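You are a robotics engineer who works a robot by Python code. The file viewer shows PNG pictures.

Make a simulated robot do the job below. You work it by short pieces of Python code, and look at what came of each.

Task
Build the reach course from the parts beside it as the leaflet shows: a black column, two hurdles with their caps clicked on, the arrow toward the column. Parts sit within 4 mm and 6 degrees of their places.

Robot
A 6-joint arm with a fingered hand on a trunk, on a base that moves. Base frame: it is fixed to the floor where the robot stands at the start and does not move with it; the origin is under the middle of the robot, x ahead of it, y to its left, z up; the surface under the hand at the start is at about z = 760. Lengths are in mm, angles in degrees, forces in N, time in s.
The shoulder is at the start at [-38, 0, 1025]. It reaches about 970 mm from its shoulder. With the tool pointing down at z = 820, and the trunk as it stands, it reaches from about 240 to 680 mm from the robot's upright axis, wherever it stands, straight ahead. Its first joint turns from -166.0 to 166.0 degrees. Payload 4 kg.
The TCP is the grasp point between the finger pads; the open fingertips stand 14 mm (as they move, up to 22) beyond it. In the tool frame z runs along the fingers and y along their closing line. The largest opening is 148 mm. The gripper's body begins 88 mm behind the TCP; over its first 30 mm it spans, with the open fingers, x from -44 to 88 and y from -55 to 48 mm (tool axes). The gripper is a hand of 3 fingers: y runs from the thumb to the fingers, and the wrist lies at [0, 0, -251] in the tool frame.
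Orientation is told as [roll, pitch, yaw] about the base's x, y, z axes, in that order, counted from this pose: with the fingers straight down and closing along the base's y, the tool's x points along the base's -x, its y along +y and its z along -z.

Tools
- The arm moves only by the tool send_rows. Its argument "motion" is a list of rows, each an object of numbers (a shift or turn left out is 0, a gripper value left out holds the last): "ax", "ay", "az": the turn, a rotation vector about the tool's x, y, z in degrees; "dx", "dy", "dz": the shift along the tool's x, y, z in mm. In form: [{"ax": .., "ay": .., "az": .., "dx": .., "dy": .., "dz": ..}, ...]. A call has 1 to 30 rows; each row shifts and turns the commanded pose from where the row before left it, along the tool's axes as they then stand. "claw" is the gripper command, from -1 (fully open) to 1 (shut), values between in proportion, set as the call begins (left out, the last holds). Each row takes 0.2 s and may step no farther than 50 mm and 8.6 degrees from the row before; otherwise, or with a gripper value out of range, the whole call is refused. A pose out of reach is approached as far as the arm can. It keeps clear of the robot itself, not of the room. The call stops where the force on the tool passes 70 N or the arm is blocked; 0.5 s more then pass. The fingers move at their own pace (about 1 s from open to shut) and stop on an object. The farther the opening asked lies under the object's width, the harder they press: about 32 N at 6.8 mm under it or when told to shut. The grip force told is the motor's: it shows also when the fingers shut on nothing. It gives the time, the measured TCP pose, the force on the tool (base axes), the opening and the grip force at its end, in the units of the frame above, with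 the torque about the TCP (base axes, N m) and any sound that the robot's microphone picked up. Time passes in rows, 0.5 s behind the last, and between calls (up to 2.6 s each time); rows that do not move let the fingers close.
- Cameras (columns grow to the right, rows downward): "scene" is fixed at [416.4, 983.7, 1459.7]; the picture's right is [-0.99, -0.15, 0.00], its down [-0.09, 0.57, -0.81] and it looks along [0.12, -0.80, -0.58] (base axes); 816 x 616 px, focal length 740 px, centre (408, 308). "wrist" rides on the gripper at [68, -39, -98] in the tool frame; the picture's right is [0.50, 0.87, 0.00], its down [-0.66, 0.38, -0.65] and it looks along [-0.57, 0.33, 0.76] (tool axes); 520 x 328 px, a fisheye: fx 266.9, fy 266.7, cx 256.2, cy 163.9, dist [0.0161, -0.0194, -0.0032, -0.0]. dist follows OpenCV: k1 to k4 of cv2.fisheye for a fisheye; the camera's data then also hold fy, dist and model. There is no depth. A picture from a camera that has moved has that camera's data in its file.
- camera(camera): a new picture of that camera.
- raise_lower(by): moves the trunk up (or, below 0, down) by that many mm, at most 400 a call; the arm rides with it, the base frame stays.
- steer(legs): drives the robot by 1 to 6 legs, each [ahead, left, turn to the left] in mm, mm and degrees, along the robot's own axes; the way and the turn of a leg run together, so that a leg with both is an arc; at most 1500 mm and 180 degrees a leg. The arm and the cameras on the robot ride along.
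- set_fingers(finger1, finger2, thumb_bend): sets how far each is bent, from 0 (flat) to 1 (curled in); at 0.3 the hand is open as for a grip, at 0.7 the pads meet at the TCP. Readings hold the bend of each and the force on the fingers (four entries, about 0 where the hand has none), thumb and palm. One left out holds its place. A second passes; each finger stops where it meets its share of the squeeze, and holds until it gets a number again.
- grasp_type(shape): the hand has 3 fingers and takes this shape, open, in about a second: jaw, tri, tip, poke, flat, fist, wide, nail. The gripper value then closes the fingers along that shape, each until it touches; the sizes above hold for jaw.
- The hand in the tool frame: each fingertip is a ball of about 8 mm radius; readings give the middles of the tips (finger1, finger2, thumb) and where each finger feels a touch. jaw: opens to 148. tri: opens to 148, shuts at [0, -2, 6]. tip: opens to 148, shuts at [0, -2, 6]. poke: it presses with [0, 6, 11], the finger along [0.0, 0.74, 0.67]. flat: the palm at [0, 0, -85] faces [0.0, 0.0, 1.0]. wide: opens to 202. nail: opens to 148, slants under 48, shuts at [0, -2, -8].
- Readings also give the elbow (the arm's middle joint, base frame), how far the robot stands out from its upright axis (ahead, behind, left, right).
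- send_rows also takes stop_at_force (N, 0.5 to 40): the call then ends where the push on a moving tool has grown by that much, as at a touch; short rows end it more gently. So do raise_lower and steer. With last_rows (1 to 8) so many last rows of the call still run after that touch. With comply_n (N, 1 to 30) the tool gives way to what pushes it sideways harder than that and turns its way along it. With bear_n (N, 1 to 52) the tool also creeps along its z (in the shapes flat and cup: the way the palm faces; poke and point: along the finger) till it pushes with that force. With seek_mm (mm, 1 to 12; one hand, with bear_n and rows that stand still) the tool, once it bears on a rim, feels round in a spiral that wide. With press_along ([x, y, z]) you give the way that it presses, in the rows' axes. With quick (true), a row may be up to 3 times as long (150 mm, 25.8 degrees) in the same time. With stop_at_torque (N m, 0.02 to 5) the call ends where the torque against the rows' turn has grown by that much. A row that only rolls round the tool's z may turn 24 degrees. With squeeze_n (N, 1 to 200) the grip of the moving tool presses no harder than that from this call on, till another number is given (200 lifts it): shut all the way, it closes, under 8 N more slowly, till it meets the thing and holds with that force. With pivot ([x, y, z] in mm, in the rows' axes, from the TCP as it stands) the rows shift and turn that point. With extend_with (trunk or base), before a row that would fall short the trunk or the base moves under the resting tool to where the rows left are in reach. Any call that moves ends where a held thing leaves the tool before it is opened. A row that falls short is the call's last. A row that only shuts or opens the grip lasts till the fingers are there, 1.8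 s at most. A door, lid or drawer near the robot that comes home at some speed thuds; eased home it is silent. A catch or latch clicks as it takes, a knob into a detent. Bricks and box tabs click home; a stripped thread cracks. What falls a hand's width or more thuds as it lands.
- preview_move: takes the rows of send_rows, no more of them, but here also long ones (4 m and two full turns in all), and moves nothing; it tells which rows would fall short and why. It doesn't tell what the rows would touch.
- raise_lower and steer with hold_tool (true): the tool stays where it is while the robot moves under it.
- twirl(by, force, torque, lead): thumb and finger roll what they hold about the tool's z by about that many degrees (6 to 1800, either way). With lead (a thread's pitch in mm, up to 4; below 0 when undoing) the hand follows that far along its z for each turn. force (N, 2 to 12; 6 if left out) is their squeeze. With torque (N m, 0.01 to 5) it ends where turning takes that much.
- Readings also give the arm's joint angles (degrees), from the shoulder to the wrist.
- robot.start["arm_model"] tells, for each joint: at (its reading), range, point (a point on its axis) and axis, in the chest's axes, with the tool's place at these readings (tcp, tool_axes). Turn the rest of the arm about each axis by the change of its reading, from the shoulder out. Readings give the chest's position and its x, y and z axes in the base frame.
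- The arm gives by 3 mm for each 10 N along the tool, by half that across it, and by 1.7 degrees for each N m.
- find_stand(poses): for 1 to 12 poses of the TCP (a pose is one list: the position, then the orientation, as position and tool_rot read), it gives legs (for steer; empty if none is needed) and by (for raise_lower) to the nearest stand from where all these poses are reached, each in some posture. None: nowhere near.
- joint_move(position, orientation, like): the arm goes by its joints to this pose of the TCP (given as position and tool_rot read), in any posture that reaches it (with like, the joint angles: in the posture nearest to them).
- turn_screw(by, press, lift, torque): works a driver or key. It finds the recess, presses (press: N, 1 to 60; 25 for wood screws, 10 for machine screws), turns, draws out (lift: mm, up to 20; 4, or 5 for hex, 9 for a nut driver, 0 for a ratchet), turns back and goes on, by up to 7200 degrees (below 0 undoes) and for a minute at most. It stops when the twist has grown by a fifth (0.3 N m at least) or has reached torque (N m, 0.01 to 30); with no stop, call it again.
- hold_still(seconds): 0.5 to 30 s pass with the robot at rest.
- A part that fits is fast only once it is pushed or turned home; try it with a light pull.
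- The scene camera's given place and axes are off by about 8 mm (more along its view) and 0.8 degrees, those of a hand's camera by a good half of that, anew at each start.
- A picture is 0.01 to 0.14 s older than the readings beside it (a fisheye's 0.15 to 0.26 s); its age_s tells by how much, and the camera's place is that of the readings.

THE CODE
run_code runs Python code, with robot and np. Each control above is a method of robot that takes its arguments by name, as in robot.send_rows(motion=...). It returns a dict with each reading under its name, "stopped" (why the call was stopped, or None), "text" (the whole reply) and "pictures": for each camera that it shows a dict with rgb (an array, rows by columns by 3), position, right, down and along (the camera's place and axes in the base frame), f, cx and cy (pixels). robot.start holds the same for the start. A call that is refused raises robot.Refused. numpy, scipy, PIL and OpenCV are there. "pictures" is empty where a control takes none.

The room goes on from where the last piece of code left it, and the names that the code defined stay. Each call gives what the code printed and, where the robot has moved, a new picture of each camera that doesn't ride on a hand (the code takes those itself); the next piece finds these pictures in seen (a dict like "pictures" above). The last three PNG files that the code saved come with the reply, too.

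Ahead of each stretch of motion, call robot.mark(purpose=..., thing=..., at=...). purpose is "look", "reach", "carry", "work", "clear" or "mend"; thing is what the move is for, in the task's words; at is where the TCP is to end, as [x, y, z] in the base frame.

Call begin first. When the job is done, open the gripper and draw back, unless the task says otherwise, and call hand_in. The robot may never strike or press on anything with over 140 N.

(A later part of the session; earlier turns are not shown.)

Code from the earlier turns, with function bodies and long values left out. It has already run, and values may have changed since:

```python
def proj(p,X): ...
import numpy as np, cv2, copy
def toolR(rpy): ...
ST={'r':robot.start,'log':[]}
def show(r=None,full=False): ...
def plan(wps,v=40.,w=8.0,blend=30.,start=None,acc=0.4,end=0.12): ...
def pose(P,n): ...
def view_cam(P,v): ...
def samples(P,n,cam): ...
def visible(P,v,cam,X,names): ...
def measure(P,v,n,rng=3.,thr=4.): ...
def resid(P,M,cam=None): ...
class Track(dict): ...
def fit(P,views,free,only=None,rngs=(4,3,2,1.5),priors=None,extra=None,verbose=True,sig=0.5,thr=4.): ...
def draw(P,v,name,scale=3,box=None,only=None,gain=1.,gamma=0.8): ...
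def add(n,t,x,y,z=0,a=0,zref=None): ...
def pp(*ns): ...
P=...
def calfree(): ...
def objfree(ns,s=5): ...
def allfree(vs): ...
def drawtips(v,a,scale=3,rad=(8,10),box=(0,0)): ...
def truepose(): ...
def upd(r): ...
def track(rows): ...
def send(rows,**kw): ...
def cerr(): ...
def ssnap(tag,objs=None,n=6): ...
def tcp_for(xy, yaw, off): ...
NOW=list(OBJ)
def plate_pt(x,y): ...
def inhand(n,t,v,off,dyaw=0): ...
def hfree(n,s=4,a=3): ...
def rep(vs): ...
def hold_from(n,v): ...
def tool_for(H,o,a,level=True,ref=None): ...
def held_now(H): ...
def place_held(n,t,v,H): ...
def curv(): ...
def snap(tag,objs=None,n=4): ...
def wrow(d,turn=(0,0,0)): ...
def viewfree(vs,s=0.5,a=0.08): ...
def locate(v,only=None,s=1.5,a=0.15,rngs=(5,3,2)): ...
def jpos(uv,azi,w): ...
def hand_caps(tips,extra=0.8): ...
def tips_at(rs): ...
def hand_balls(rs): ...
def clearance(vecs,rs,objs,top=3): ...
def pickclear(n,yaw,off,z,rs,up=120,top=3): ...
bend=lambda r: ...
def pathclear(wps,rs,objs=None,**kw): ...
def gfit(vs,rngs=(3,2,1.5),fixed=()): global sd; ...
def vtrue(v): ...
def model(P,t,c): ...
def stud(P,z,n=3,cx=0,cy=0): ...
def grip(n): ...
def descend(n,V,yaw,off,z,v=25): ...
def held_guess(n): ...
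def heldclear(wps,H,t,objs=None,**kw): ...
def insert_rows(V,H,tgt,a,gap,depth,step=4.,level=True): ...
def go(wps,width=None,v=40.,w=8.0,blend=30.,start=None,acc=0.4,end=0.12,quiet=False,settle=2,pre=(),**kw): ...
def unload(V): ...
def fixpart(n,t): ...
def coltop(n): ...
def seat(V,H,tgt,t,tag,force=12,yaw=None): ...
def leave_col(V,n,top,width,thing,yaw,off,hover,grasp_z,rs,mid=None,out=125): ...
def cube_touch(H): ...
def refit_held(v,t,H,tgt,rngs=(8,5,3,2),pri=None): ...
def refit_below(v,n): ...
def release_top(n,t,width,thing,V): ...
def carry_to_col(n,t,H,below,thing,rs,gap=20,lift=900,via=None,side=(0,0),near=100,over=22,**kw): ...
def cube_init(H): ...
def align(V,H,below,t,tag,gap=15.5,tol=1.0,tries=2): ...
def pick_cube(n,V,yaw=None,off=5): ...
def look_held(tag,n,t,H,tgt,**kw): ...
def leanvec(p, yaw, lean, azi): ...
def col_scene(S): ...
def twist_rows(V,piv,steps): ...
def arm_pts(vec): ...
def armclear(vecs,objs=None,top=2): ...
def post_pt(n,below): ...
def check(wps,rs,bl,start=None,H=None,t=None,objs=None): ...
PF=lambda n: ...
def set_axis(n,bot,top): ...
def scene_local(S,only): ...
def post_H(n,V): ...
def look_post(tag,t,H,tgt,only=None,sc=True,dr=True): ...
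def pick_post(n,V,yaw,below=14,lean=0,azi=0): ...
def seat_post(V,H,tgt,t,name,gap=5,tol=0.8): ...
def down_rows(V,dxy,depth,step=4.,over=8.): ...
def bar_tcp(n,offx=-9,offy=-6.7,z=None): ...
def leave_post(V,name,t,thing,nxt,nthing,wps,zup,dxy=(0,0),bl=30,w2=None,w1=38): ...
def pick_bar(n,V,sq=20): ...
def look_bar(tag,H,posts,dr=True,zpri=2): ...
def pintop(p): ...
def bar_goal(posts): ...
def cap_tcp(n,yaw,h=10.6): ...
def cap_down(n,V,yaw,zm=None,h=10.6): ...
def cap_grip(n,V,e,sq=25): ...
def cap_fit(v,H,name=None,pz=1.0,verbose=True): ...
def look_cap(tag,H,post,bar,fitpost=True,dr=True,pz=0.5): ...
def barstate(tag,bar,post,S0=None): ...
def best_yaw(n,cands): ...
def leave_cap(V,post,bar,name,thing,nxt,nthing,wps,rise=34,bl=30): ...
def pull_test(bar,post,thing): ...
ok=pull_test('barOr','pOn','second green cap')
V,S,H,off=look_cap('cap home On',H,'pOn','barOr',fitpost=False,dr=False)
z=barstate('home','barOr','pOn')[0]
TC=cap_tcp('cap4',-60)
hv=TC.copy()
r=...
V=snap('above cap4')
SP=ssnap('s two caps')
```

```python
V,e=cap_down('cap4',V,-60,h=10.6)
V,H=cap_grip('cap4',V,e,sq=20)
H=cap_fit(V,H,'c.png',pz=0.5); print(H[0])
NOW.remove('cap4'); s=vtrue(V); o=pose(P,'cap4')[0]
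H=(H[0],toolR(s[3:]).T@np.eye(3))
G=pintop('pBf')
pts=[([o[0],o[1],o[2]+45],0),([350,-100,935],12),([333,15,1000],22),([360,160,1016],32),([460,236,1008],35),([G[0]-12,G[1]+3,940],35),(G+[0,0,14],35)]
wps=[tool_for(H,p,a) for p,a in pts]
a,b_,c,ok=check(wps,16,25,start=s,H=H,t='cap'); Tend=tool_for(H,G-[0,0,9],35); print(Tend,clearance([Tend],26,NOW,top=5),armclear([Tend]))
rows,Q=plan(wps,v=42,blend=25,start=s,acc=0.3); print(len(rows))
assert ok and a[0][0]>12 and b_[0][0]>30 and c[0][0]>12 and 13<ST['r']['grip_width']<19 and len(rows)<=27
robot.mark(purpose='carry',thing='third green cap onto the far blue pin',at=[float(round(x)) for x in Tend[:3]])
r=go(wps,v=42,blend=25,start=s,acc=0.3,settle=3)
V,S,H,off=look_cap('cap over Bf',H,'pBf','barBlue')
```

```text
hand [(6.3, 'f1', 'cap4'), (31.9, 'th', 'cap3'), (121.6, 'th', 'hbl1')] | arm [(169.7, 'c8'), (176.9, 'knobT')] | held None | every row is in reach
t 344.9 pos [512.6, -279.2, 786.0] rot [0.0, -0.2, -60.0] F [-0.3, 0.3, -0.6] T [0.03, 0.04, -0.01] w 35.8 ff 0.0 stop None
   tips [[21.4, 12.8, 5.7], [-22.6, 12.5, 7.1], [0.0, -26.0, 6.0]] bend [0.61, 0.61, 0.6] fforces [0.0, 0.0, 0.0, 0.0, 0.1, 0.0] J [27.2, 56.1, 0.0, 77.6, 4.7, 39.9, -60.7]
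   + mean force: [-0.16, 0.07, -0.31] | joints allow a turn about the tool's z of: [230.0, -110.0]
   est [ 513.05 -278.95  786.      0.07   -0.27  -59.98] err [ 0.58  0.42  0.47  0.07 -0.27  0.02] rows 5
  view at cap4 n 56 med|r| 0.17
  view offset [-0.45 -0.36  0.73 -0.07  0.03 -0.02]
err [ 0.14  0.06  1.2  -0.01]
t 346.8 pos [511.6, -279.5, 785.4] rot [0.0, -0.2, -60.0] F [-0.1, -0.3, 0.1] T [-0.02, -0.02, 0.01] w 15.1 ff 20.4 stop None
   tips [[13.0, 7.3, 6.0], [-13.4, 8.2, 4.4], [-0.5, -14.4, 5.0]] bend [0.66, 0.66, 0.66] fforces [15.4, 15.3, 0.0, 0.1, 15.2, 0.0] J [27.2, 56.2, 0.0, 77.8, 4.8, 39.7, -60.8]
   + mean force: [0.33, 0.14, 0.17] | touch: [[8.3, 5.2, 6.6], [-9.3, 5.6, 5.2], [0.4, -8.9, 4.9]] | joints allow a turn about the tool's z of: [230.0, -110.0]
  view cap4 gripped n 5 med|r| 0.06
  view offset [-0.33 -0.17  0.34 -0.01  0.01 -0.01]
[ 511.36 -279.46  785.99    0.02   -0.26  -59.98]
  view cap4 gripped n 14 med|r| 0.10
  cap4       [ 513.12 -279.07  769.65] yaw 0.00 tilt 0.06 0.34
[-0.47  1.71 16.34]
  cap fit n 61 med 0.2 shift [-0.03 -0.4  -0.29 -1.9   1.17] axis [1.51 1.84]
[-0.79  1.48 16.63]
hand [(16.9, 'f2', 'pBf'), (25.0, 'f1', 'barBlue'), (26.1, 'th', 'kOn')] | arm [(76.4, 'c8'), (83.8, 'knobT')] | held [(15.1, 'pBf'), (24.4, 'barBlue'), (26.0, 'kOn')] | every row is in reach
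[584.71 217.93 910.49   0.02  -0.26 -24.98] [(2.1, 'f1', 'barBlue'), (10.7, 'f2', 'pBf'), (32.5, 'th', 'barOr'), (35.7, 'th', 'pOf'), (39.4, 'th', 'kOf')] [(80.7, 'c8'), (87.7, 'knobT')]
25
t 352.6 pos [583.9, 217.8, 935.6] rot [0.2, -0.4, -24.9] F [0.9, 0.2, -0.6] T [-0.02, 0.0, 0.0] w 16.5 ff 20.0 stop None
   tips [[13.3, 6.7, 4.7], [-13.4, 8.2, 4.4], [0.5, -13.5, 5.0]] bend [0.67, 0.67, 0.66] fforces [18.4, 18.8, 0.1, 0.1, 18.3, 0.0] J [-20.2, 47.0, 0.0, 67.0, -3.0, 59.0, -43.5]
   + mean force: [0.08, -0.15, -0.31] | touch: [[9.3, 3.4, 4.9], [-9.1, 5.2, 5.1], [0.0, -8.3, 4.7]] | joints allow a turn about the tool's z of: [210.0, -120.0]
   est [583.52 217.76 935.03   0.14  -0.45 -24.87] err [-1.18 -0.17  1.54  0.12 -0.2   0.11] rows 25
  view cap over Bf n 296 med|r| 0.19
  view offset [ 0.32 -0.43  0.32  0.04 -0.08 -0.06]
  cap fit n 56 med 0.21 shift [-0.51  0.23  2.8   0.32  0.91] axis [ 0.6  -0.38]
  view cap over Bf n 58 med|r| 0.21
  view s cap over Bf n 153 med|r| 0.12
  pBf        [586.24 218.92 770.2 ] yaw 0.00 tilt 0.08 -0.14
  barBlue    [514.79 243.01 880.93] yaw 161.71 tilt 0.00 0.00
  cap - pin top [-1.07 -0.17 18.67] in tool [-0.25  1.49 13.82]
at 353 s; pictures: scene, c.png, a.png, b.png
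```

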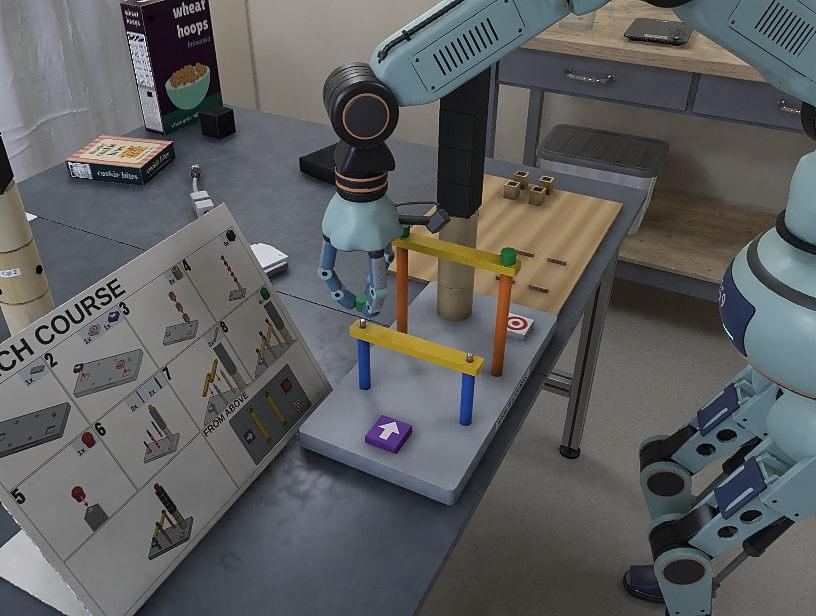

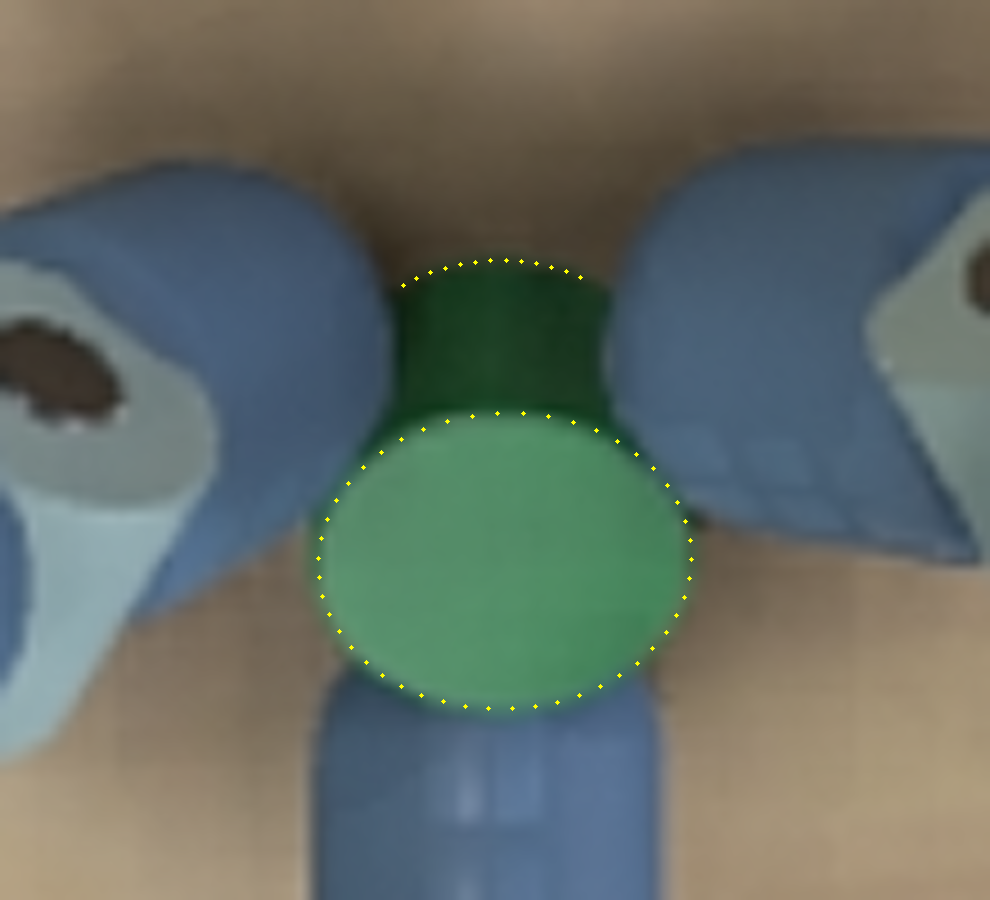

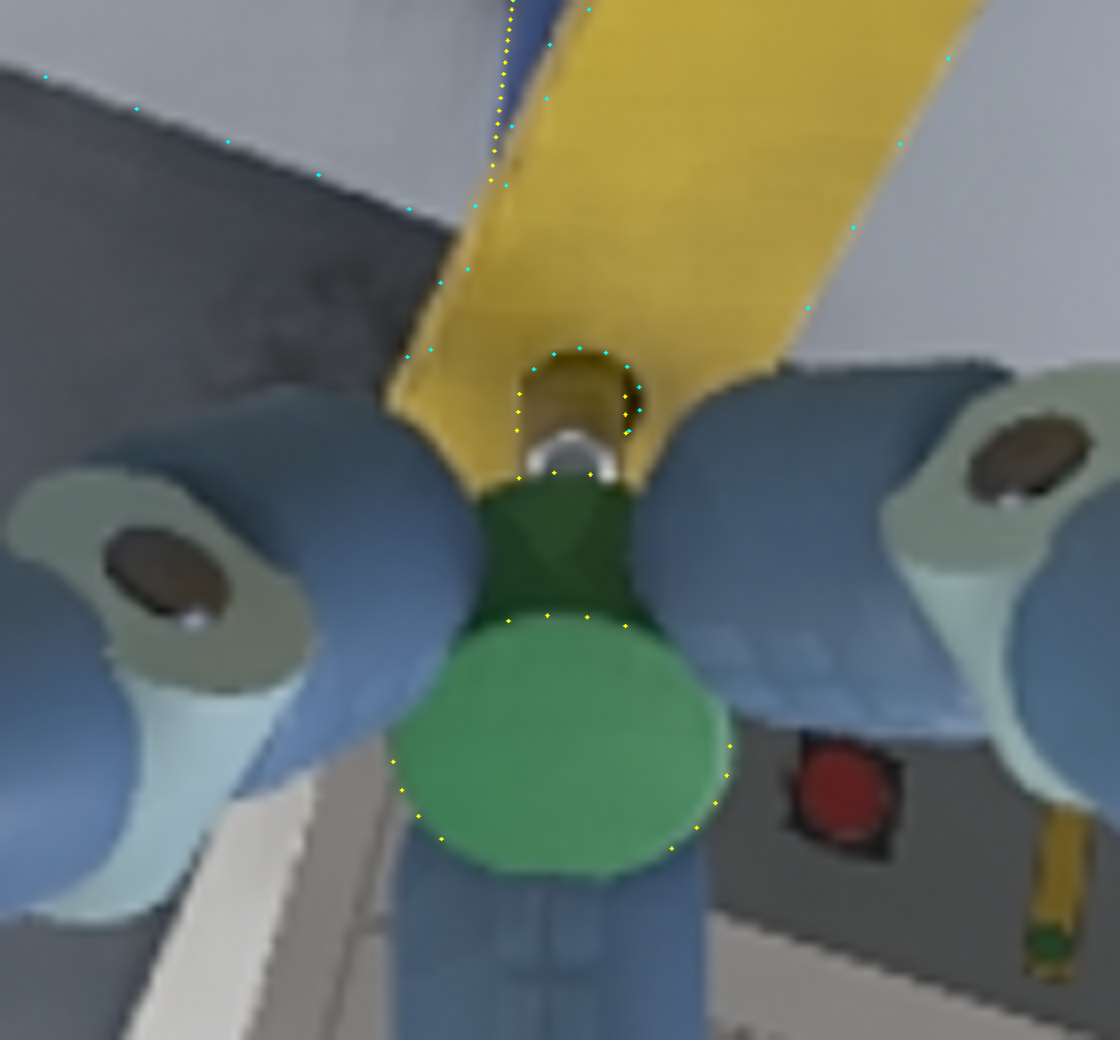

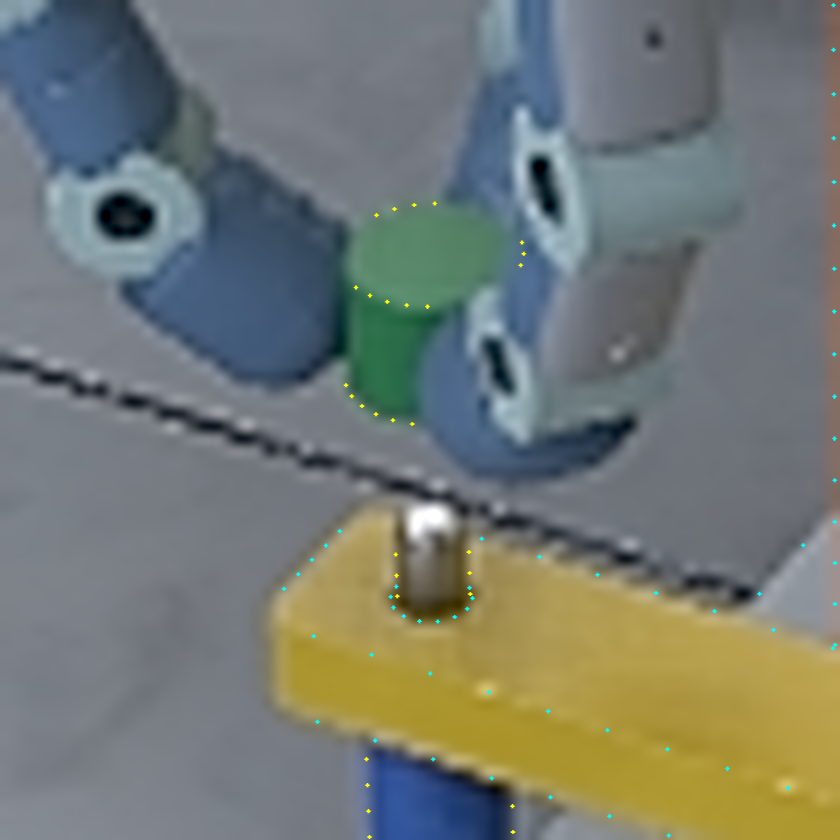

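```python
r=send(down_rows(V,np.array([0.7,0.2]),off[2]+14,step=3.,over=9.),stop_at_force=7); show(r); snapped='snap' in r['text']
V,S,H,off=look_cap('cap on Bf',H,'pBf','barBlue',fitpost=False)
def pull_test(bar,post,thing):
    z0,_=barstate('before pull '+post,bar,post); p=curv()[:3]
    robot.mark(purpose='work',thing='light pull on the '+thing,at=[float(round(x)) for x in p+[0,0,3]])
    r=send([wrow([0,0,1.75]),wrow([0,0,1.75]),{},{}],stop_at_force=4); show(r)
    z1,S=barstate('pulled '+post,bar,post); print('bar end before',z0,'pulled',z1)
    u=proj(view_cam(P,S),np.array([pintop(post)]))[0]; draw(P,S,'c.png',9,box=(int(u[0]-55),int(u[1]-30),int(u[0]+55),int(u[1]+40)))
    ok=z1[0]-z0[0]>1.1
    if ok:
        robot.mark(purpose='work',thing='press the '+thing+' and its post home',at=[float(round(x)) for x in p])
        r=send([wrow([0,0,-2]),wrow([0,0,-2]),wrow([0,0,-1.5]),wrow([0,0,-1.5]),wrow([0,0,-1.5]),wrow([0,0,-1.5])],stop_at_force=7); show(r)
    return ok
if snapped and off[2]<-8:
    ok=pull_test('barBlue','pBf','third green cap'); print(ok)
    V,S,H,off=look_cap('cap home Bf',H,'pBf','barBlue',fitpost=False,dr=False); print(barstate('home','barBlue','pBf')[0])
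```

```text
t 355.6 pos [583.9, 217.5, 906.6] rot [0.2, -0.4, -24.9] F [-0.3, 0.1, 2.8] T [0.01, 0.03, -0.01] w 17.2 ff 20.0 stop stopped in row 11: the force on the tool changed by as much as was asked; the commanded pose now lies on the row's line, as far along as the tool got
   tips [[13.3, 6.7, 4.7], [-13.2, 7.0, 3.2], [0.5, -13.5, 5.0]] bend [0.67, 0.67, 0.66] fforces [19.7, 19.5, 0.0, 0.1, 18.8, 0.0] J [-20.1, 49.5, 0.0, 67.1, -3.1, 56.5, -43.5]
   + touch: [[8.3, 3.6, 4.8], [-8.4, 5.6, 3.8], [0.0, -9.0, 5.6]] | joints allow a turn about the tool's z of: [210.0, -120.0] | heard: snap | stopped in row 11: the force on the tool changed by as much as was asked; the commanded pose now lies on the row's line, as far along as the tool got
  view cap on Bf n 245 med|r| 0.17
  view offset [ 0.24  0.56  0.64 -0.14 -0.18 -0.12]
  cap fit n 54 med 0.22 shift [ 0.41  0.03  0.11  1.63 -0.89] axis [-0.39 -1.85]
  cap - pin top [ 0.23  0.38 -9.56] in tool [-0.61  1.69 13.72]
t 356.5 pos [585.7, 218.9, 910.5] rot [0.2, -0.4, -24.9] F [-0.3, 0.0, -1.2] T [-0.04, 0.03, -0.02] w 17.2 ff 20.0 stop None
   tips [[13.3, 6.7, 4.7], [-12.7, 8.7, 4.8], [0.5, -13.5, 5.0]] bend [0.67, 0.67, 0.66] fforces [19.1, 18.4, 0.0, 0.0, 17.8, 0.1] J [-20.2, 49.2, 0.0, 67.2, -3.1, 56.7, -43.4]
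   + mean force: [-0.29, 0.36, -0.24] | touch: [[9.0, 5.0, 5.2], [-9.1, 6.1, 5.0], [0.9, -8.9, 5.2]] | joints allow a turn about the tool's z of: [210.0, -120.0]
bar end before [0.87 0.26] pulled [2.93 0.04]
t 358.1 pos [584.7, 218.9, 906.9] rot [0.2, -0.4, -24.9] F [-0.2, 0.3, 1.1] T [-0.05, 0.04, -0.01] w 17.2 ff 19.9 stop stopped in row 5: the force on the tool changed by as much as was asked; the commanded pose now lies on the row's line, as far along as the tool got
   tips [[13.3, 6.7, 4.7], [-12.7, 8.7, 4.8], [0.5, -13.5, 5.0]] bend [0.67, 0.67, 0.66] fforces [19.4, 18.5, 0.0, 0.1, 18.1, 0.1] J [-20.1, 49.5, 0.0, 67.1, -3.1, 56.4, -43.4]
   + touch: [[8.6, 4.0, 5.3], [-8.1, 6.5, 5.5], [-0.2, -10.0, 4.0]] | joints allow a turn about the tool's z of: [210.0, -120.0] | stopped in row 5: the force on the tool changed by as much as was asked; the commanded pose now lies on the row's line, as far along as the tool got
True
  view cap home Bf n 248 med|r| 0.15
  view offset [ 0.22 -0.85  0.14 -0.05 -0.12 -0.07]
  cap fit n 55 med 0.31 shift [-0.14  0.1   0.09 -0.87  0.7 ] axis [ 0.38 -1.13]
  cap - pin top [ 0.18  0.58 -9.28] in tool [-0.44  1.72 13.63]
[0.51 0.09]
at 358 s; pictures: scene, a.png, b.png, c.png
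```

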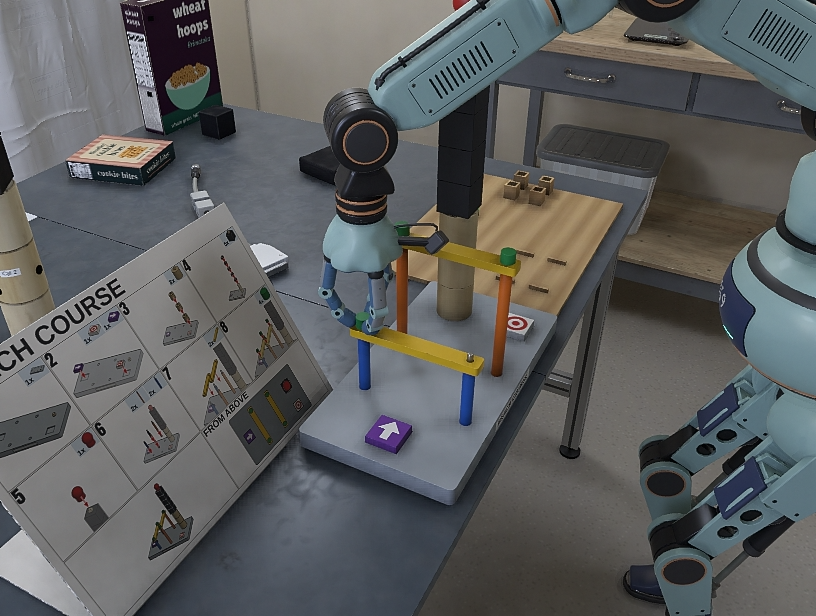

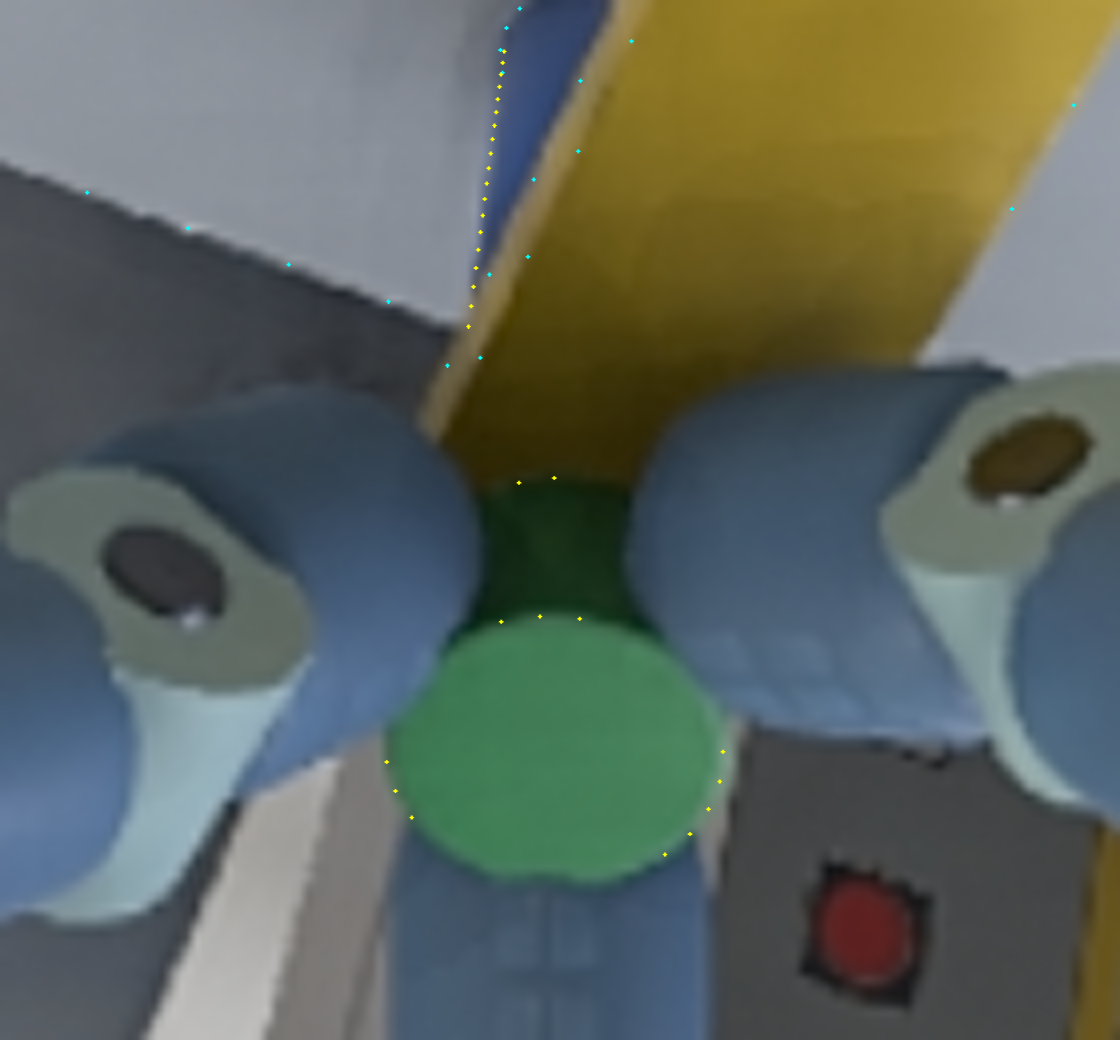

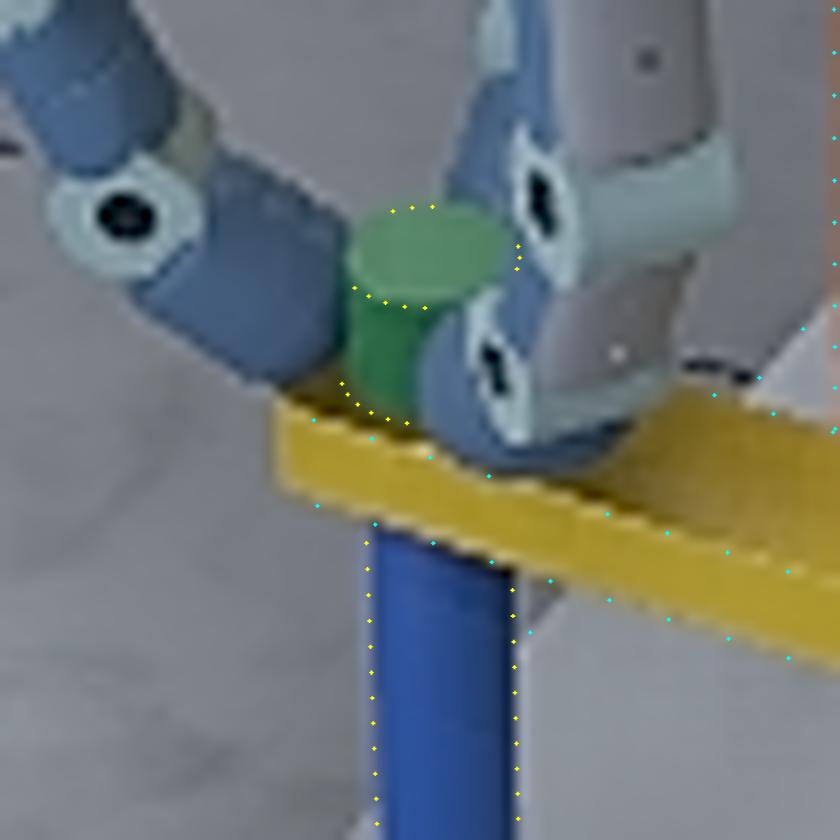

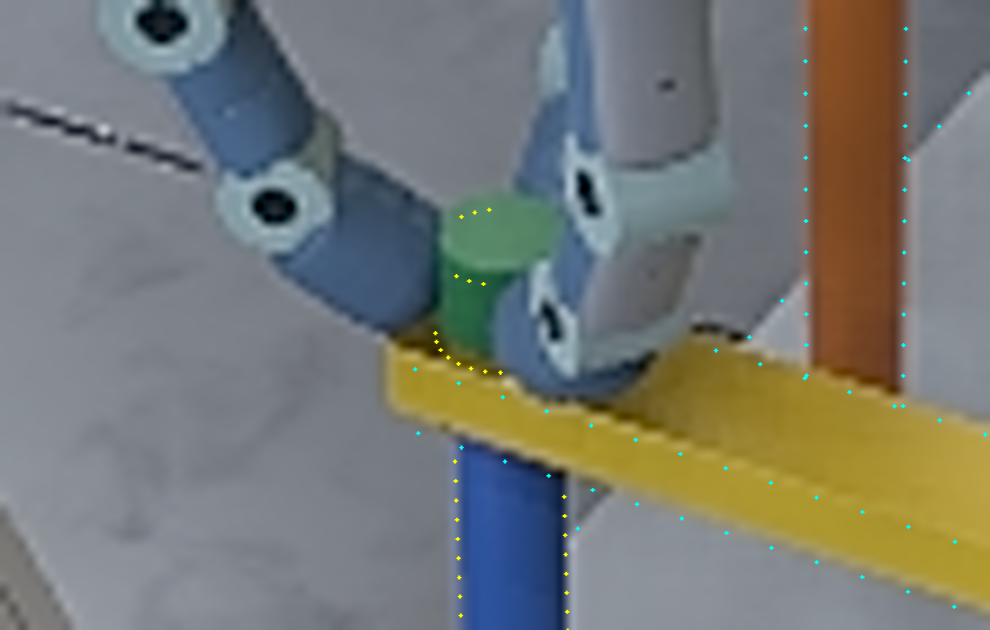

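```python
TC=cap_tcp('cap3',-55); hv=TC.copy(); hv[2]=816
r=leave_cap(V,'pBf','barBlue','kBf','third green cap',TC[:3],'fourth green cap',[[475,232,1030,-25],[362,155,1034,-29],[333,15,1012,-38],[355,-130,950,-47],[TC[0]-12,TC[1]+16,842,-55],hv],bl=35,rise=38)
V=snap('above cap3'); locate(V,s=2.5); print(vtrue(V))
fit(P,[V],{'cap3.x':1,'cap3.y':1},only=['cap3']); pp('cap3'); draw(P,V,'a.png',2)
SP=ssnap('s three caps'); print(barstate('after cap Bf','barBlue','pBf')[0])
fit(P,[SP],{'kBf.z':2,'kBf.x':1},only=['kBf'],rngs=(2,1.5)); pp('kBf'); draw(P,SP,'b.png',8,box=(340,305,495,395))
```

```text
hand [(6.7, 'f2', 'kBf'), (13.7, 'f2', 'pBf'), (31.1, 'th', 'barOr')] | arm [(82.2, 'c8'), (88.3, 'knobT')] | held None | every row is in reach
hand [(20.6, 'f1', 'cap3'), (27.1, 'th', 'kOn'), (28.3, 'f2', 'kBf')] | arm [(74.1, 'c8'), (80.3, 'knobT')] | held None | every row is in reach
t 365.4 pos [481.7, -347.0, 815.6] rot [0.1, 0.5, -55.0] F [-0.7, -0.4, 0.5] T [-0.01, 0.04, 0.04] w 36.4 ff 0.0 stop None
   tips [[23.1, 13.6, 5.6], [-23.1, 14.1, 5.2], [-0.1, -27.0, 6.2]] bend [0.59, 0.6, 0.6] fforces [0.0, 0.1, 0.1, 0.0, 0.0, 0.0] J [34.4, 54.8, 0.0, 75.4, 5.9, 44.6, -73.5]
   + mean force: [-0.13, -0.27, 0.17] | joints allow a turn about the tool's z of: [240.0, -100.0]
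   est [ 482.07 -346.43  815.6     0.08    0.46  -54.93] err [ 1.59 -0.02 -0.4   0.08  0.46  0.07] rows 24
  view above cap3 n 153 med|r| 0.19
  view offset [-1.   -0.21  0.13  0.01  0.01 -0.02]
[ 481.07 -346.64  815.73    0.09    0.47  -54.94]
  view above cap3 n 53 med|r| 0.17
  cap3       [ 480.45 -346.39  769.63] yaw 0.00 tilt 0.00 0.00
[0.44 0.24]
  view s three caps n 53 med|r| 0.11
  kBf        [586.19 218.73 893.76] yaw 0.00 tilt 0.00 0.00
at 365 s; pictures: scene, a.png, b.png
```

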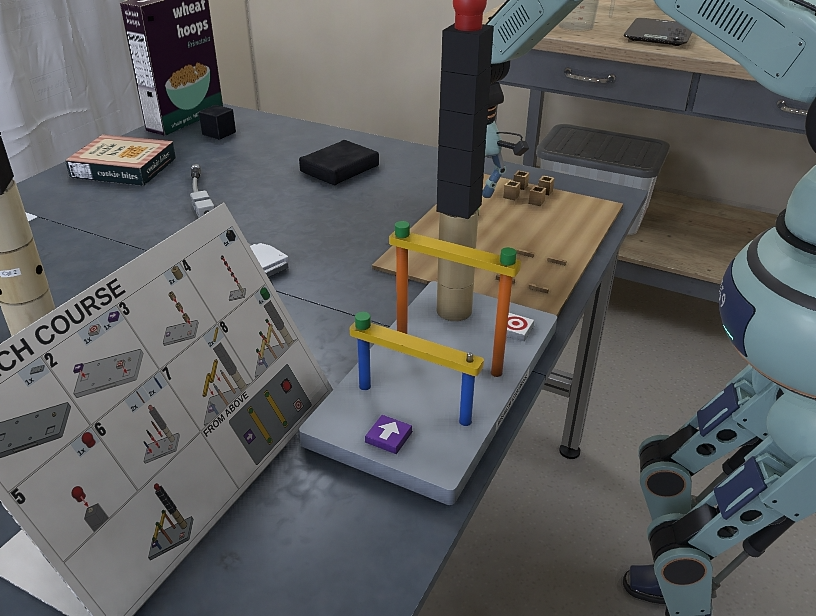

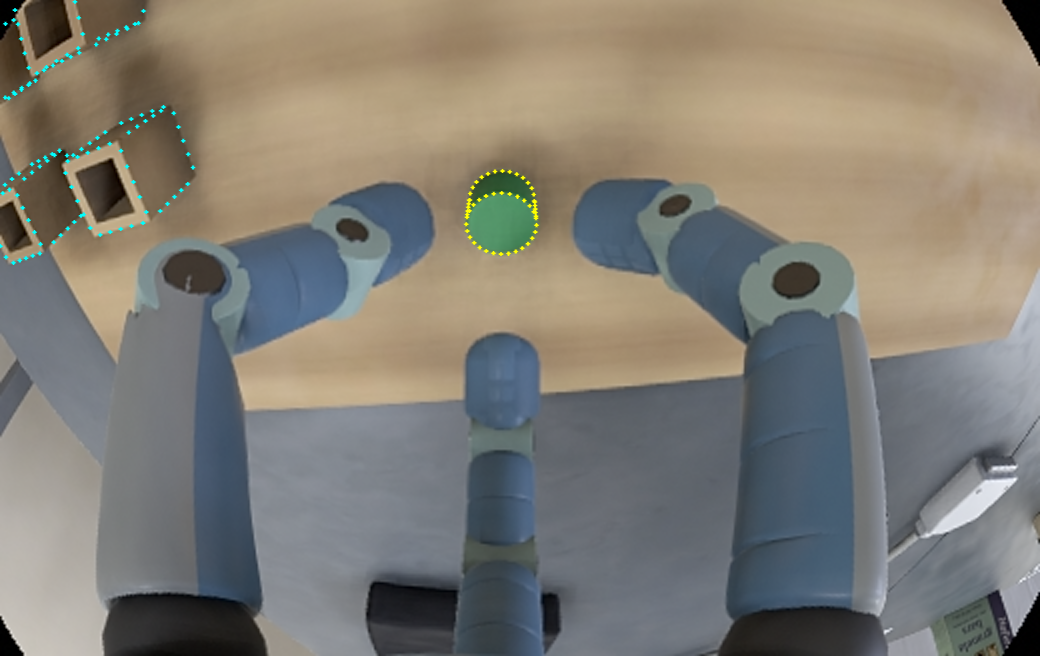

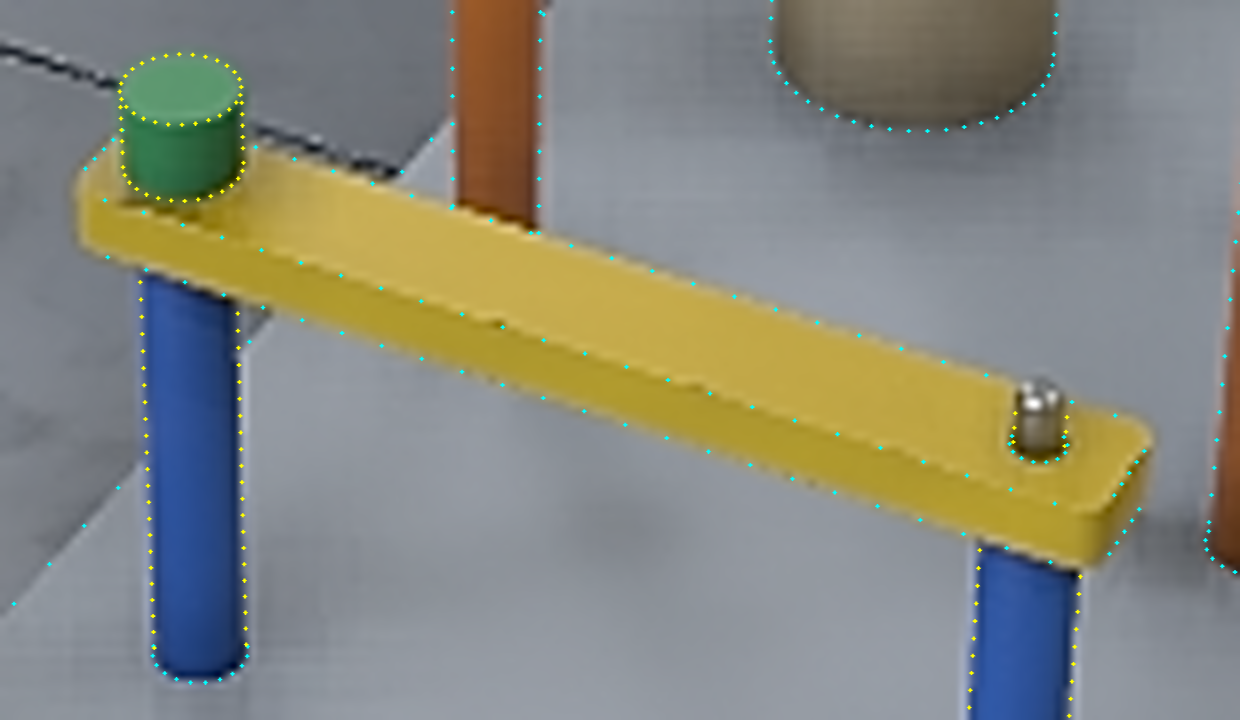

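```python
V,e=cap_down('cap3',V,-55,h=11.0)
V,H=cap_grip('cap3',V,e,sq=20)
H=cap_fit(V,H,None,pz=0.5); print(H[0])
NOW.remove('cap3'); s=vtrue(V); o=pose(P,'cap3')[0]
H=(H[0]-[0,0,1.5],toolR(s[3:]).T@np.eye(3))
G=pintop('pBn')
pts=[([o[0],o[1],o[2]+45],0),([355,-130,935],8),([333,15,1000],17),([352,160,1016],27),([405,250,990],30),([G[0]-5,G[1]+1,940],30),(G+[0,0,14],30)]
wps=[tool_for(H,p,a) for p,a in pts]
a,b_,c,ok=check(wps,16,25,start=s,H=H,t='cap'); Tend=tool_for(H,G-[0,0,9],30); print(Tend,clearance([Tend],26,NOW,top=5),armclear([Tend]))
rows,Q=plan(wps,v=42,blend=25,start=s,acc=0.3); print(len(rows))
assert ok and a[0][0]>12 and b_[0][0]>30 and c[0][0]>12 and 13<ST['r']['grip_width']<19 and len(rows)<=27
robot.mark(purpose='carry',thing='fourth green cap onto the near blue pin',at=[float(round(x)) for x in Tend[:3]])
r=go(wps,v=42,blend=25,start=s,acc=0.3,settle=3)
V,S,H,off=look_cap('cap over Bn',H,'pBn','barBlue',pz=1.0)
```

```text
hand [(6.3, 'f2', 'cap3'), (48.7, 'th', 'hbl1'), (65.1, 'th', 'hor1')] | arm [(206.2, 'cap3'), (206.6, 'c8')] | held None | every row is in reach
t 366.9 pos [480.6, -344.9, 786.3] rot [0.0, 0.0, -54.9] F [-0.6, 0.5, -0.4] T [-0.02, -0.02, 0.0] w 35.5 ff 0.0 stop None
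   tips [[23.1, 13.8, 5.9], [-22.1, 12.9, 5.3], [-0.1, -27.0, 6.2]] bend [0.6, 0.6, 0.6] fforces [0.0, 0.0, 0.0, 0.0, 0.1, 0.1] J [34.0, 57.6, 0.0, 75.2, 5.6, 41.6, -73.2]
   + mean force: [-0.11, -0.22, 0.48] | joints allow a turn about the tool's z of: [240.0, -100.0]
   est [ 480.62 -345.54  786.72   -0.09    0.02  -54.82] err [ 0.17  0.85  0.79 -0.09  0.02  0.18] rows 5
  view at cap3 n 107 med|r| 0.18
  view offset [-0.08 -0.01 -0.73 -0.03  0.   -0.09]
err [0.09 0.84 0.06 0.09]
t 368.4 pos [480.5, -345.0, 785.9] rot [0.0, 0.0, -54.9] F [0.1, 0.3, 0.5] T [0.0, -0.01, 0.0] w 14.8 ff 20.0 stop None
   tips [[11.9, 8.3, 4.9], [-15.4, 8.2, 5.3], [-0.2, -12.9, 5.1]] bend [0.67, 0.66, 0.66] fforces [19.0, 19.3, 0.0, 0.1, 19.3, 0.0] J [34.0, 57.6, 0.0, 75.2, 5.6, 41.6, -73.2]
   + mean force: [0.02, 0.08, 0.1] | touch: [[8.0, 5.0, 4.8], [-11.1, 5.4, 5.5], [-0.2, -8.4, 4.7]] | joints allow a turn about the tool's z of: [240.0, -100.0]
  view cap3 gripped n 54 med|r| 0.13
  view offset [-0.11  0.58 -0.25 -0.01 -0.   -0.01]
[ 480.37 -345.02  786.12   -0.09    0.01  -54.83]
  view cap3 gripped n 13 med|r| 0.14
  cap3       [ 483.16 -345.2   769.85] yaw 0.00 tilt -0.18 0.85
[-1.75  2.2  16.27]
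  cap fit n 53 med 0.28 shift [-0.3   0.01  0.18 -0.84  1.2 ] axis [2.04 1.02]
[-1.57  1.97 16.09]
hand [(14.6, 'f2', 'pBn'), (23.0, 'f2', 'barBlue'), (28.8, 'f2', 'kOn')] | arm [(76.7, 'c8'), (84.6, 'knobT')] | held [(15.1, 'pBn'), (24.4, 'barBlue'), (34.0, 'kOn')] | every row is in reach
[441.23 265.12 908.46  -0.09   0.01 -24.83] [(0.0, 'f2', 'barBlue'), (9.7, 'f2', 'pBn'), (32.5, 'th', 'barOr'), (35.6, 'th', 'pOn'), (39.8, 'th', 'kOn')] [(151.3, 'kOn'), (155.6, 'c8')]
23
t 373.8 pos [441.8, 264.9, 929.5] rot [-0.1, -0.3, -25.2] F [-0.6, 0.1, 0.0] T [0.01, 0.01, -0.01] w 14.4 ff 19.8 stop None
   tips [[12.2, 6.8, 4.7], [-14.4, 8.8, 5.5], [-0.2, -12.9, 5.1]] bend [0.67, 0.66, 0.67] fforces [18.9, 18.2, 0.0, 0.0, 18.0, 0.0] J [-30.4, 33.3, 0.0, 96.8, -5.4, 44.1, -30.8]
   + mean force: [-0.39, -0.64, -0.3] | touch: [[7.5, 5.1, 4.9], [-10.5, 5.5, 4.3], [-0.3, -8.3, 5.1]] | joints allow a turn about the tool's z of: [200.0, -140.0]
   est [442.05 265.35 929.66  -0.12  -0.24 -25.13] err [ 0.82  0.23 -1.8  -0.04 -0.25 -0.3 ] rows 23
  view cap over Bn n 585 med|r| 0.21
  view offset [-0.28 -0.04  0.07 -0.16 -0.   -0.13]
  cap fit n 51 med 0.32 shift [-0.3   0.38 -0.42  0.61  0.87] axis [ 0.66 -0.31]
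  view cap over Bn n 100 med|r| 0.20
  view s cap over Bn n 144 med|r| 0.16
  pBn        [443.89 266.22 770.2 ] yaw 0.00 tilt -0.03 -0.06
  barBlue    [514.77 242.83 880.93] yaw 161.62 tilt 0.00 0.00
  cap - pin top [ 0.03  0.42 11.85] in tool [-1.13  2.19 15.01]
at 374 s; pictures: scene, a.png, b.png
```

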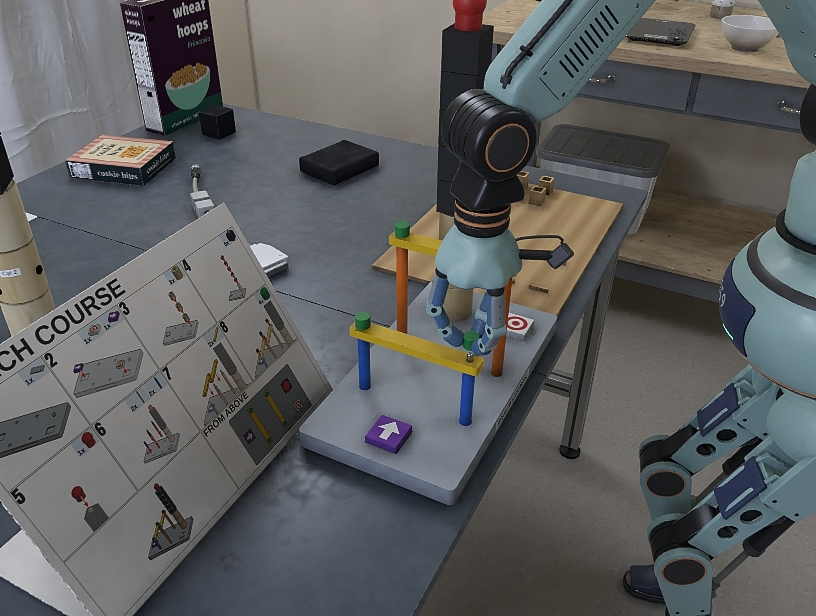

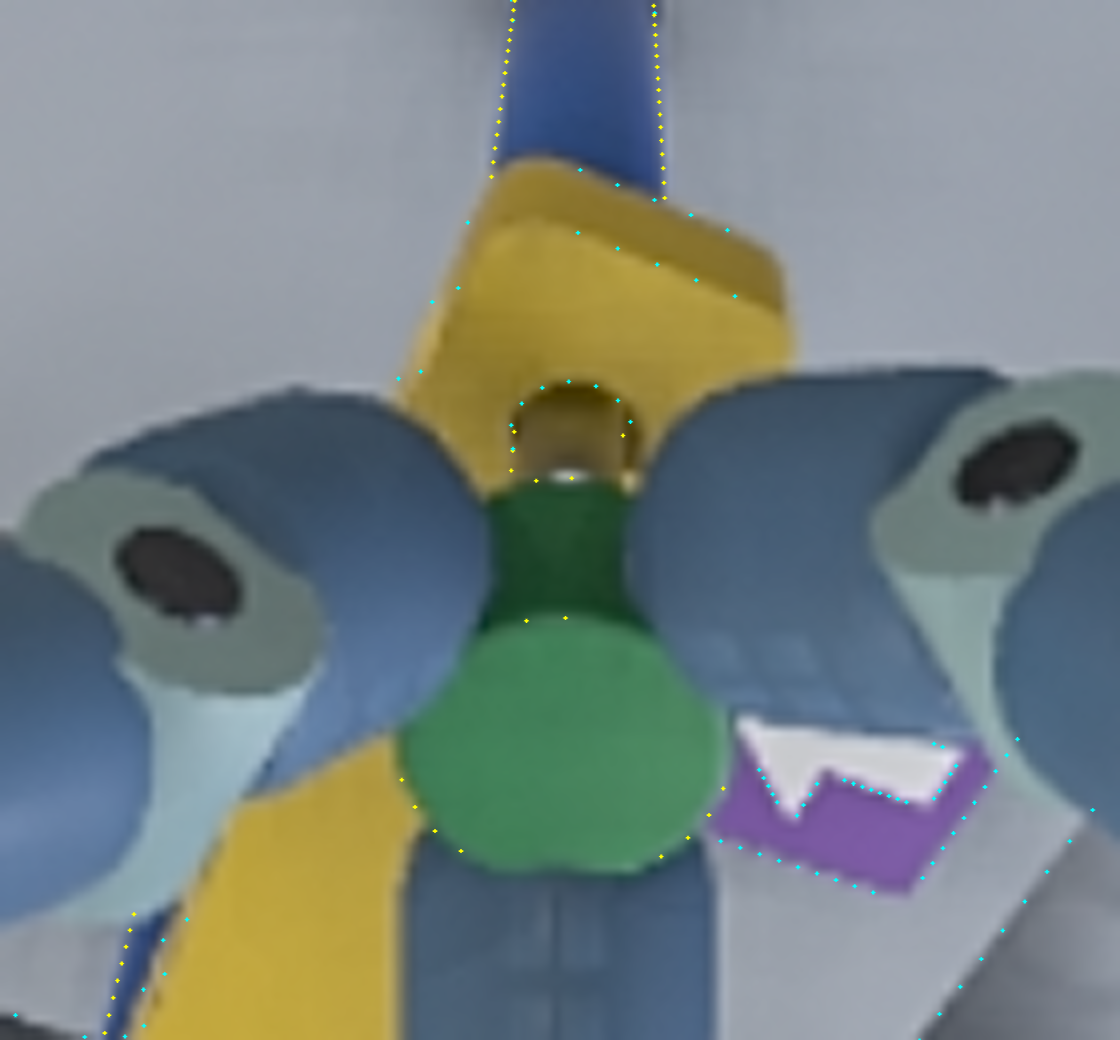

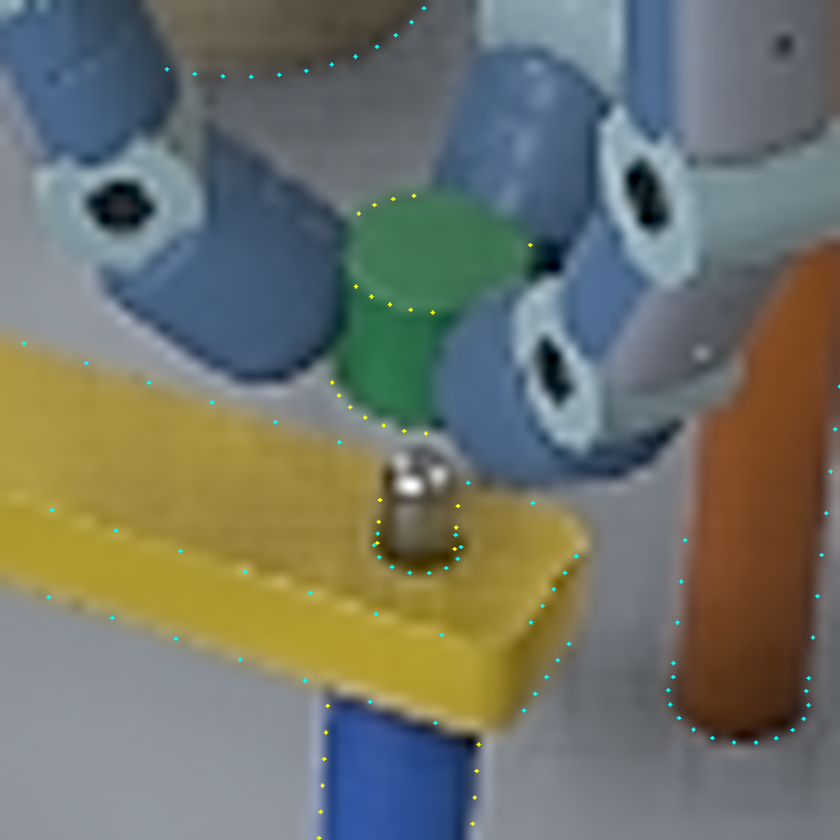

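```python
r=send(down_rows(V,np.array([0.0,-0.4]),off[2]+14,step=3.,over=7.),stop_at_force=7); show(r); snapped='snap' in r['text']
V,S,H,off=look_cap('cap on Bn',H,'pBn','barBlue',fitpost=False)
if snapped and off[2]<-8:
    ok=pull_test('barBlue','pBn','fourth green cap'); print(ok)
    V,S,H,off=look_cap('cap home Bn',H,'pBn','barBlue',fitpost=False,dr=False); print(barstate('home','barBlue','pBn')[0])
```

```text
t 376.3 pos [442.3, 264.0, 908.3] rot [-0.1, -0.3, -25.2] F [-0.5, 0.3, 2.2] T [0.01, 0.02, -0.01] w 15.2 ff 20.2 stop stopped in row 9: the force on the tool changed by as much as was asked; the commanded pose now lies on the row's line, as far along as the tool got
   tips [[12.2, 6.8, 4.7], [-13.9, 7.8, 4.6], [-0.2, -12.9, 5.1]] bend [0.67, 0.66, 0.66] fforces [20.0, 20.3, 0.0, 0.1, 20.0, 0.0] J [-30.2, 35.5, 0.0, 97.0, -5.6, 41.7, -30.7]
   + touch: [[8.4, 4.8, 4.6], [-9.9, 5.8, 4.8], [0.4, -8.2, 4.3]] | joints allow a turn about the tool's z of: [200.0, -140.0] | heard: snap | stopped in row 9: the force on the tool changed by as much as was asked; the commanded pose now lies on the row's line, as far along as the tool got
  view cap on Bn n 585 med|r| 0.23
  view offset [-0.07  1.37 -0.54 -0.09 -0.01 -0.1 ]
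  cap fit n 53 med 0.35 shift [ 0.14  0.1  -0.03  1.93  0.47] axis [ 1.1  -2.26]
  cap - pin top [ 0.68  0.26 -9.91] in tool [-1.21  2.34 15.03]
t 377.3 pos [443.0, 264.6, 909.9] rot [-0.1, -0.3, -25.2] F [0.6, -0.9, -1.2] T [-0.01, 0.03, 0.02] w 15.2 ff 20.1 stop None
   tips [[12.2, 6.8, 4.7], [-13.9, 7.8, 4.6], [-0.2, -12.9, 5.1]] bend [0.67, 0.66, 0.66] fforces [19.1, 18.8, 0.0, 0.0, 19.4, 0.0] J [-30.2, 35.2, 0.0, 97.0, -5.5, 42.0, -30.7]
   + mean force: [-0.18, -0.25, -0.51] | touch: [[8.4, 4.8, 5.3], [-10.1, 6.0, 4.9], [0.4, -8.1, 4.7]] | joints allow a turn about the tool's z of: [200.0, -140.0]
bar end before [0.69 0.22] pulled [2.85 0.32]
t 378.8 pos [442.3, 264.9, 907.3] rot [0.0, -0.3, -25.2] F [-0.7, 0.4, 1.8] T [-0.01, 0.01, 0.0] w 15.2 ff 19.9 stop stopped in row 5: the force on the tool changed by as much as was asked; the commanded pose now lies on the row's line, as far along as the tool got
   tips [[12.2, 6.8, 4.7], [-13.9, 7.8, 4.6], [-0.2, -12.9, 5.1]] bend [0.67, 0.66, 0.66] fforces [19.3, 18.9, 0.0, 0.0, 19.6, 0.0] J [-30.2, 35.5, 0.0, 97.0, -5.6, 41.7, -30.7]
   + touch: [[8.4, 4.5, 4.2], [-10.5, 5.2, 5.2], [-0.2, -7.7, 4.7]] | joints allow a turn about the tool's z of: [200.0, -140.0] | stopped in row 5: the force on the tool changed by as much as was asked; the commanded pose now lies on the row's line, as far along as the tool got
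True
  view cap home Bn n 589 med|r| 0.23
  view offset [ 0.11  0.48  0.41 -0.12 -0.01 -0.15]
  cap fit n 54 med 0.37 shift [-0.01  0.09 -0.11  0.8  -0.4 ] axis [ 0.73 -3.12]
  cap - pin top [ 0.95  0.39 -9.83] in tool [-1.17  2.42 15.15]
[0.46 0.24]
at 379 s; pictures: scene, a.png, b.png, c.png
```

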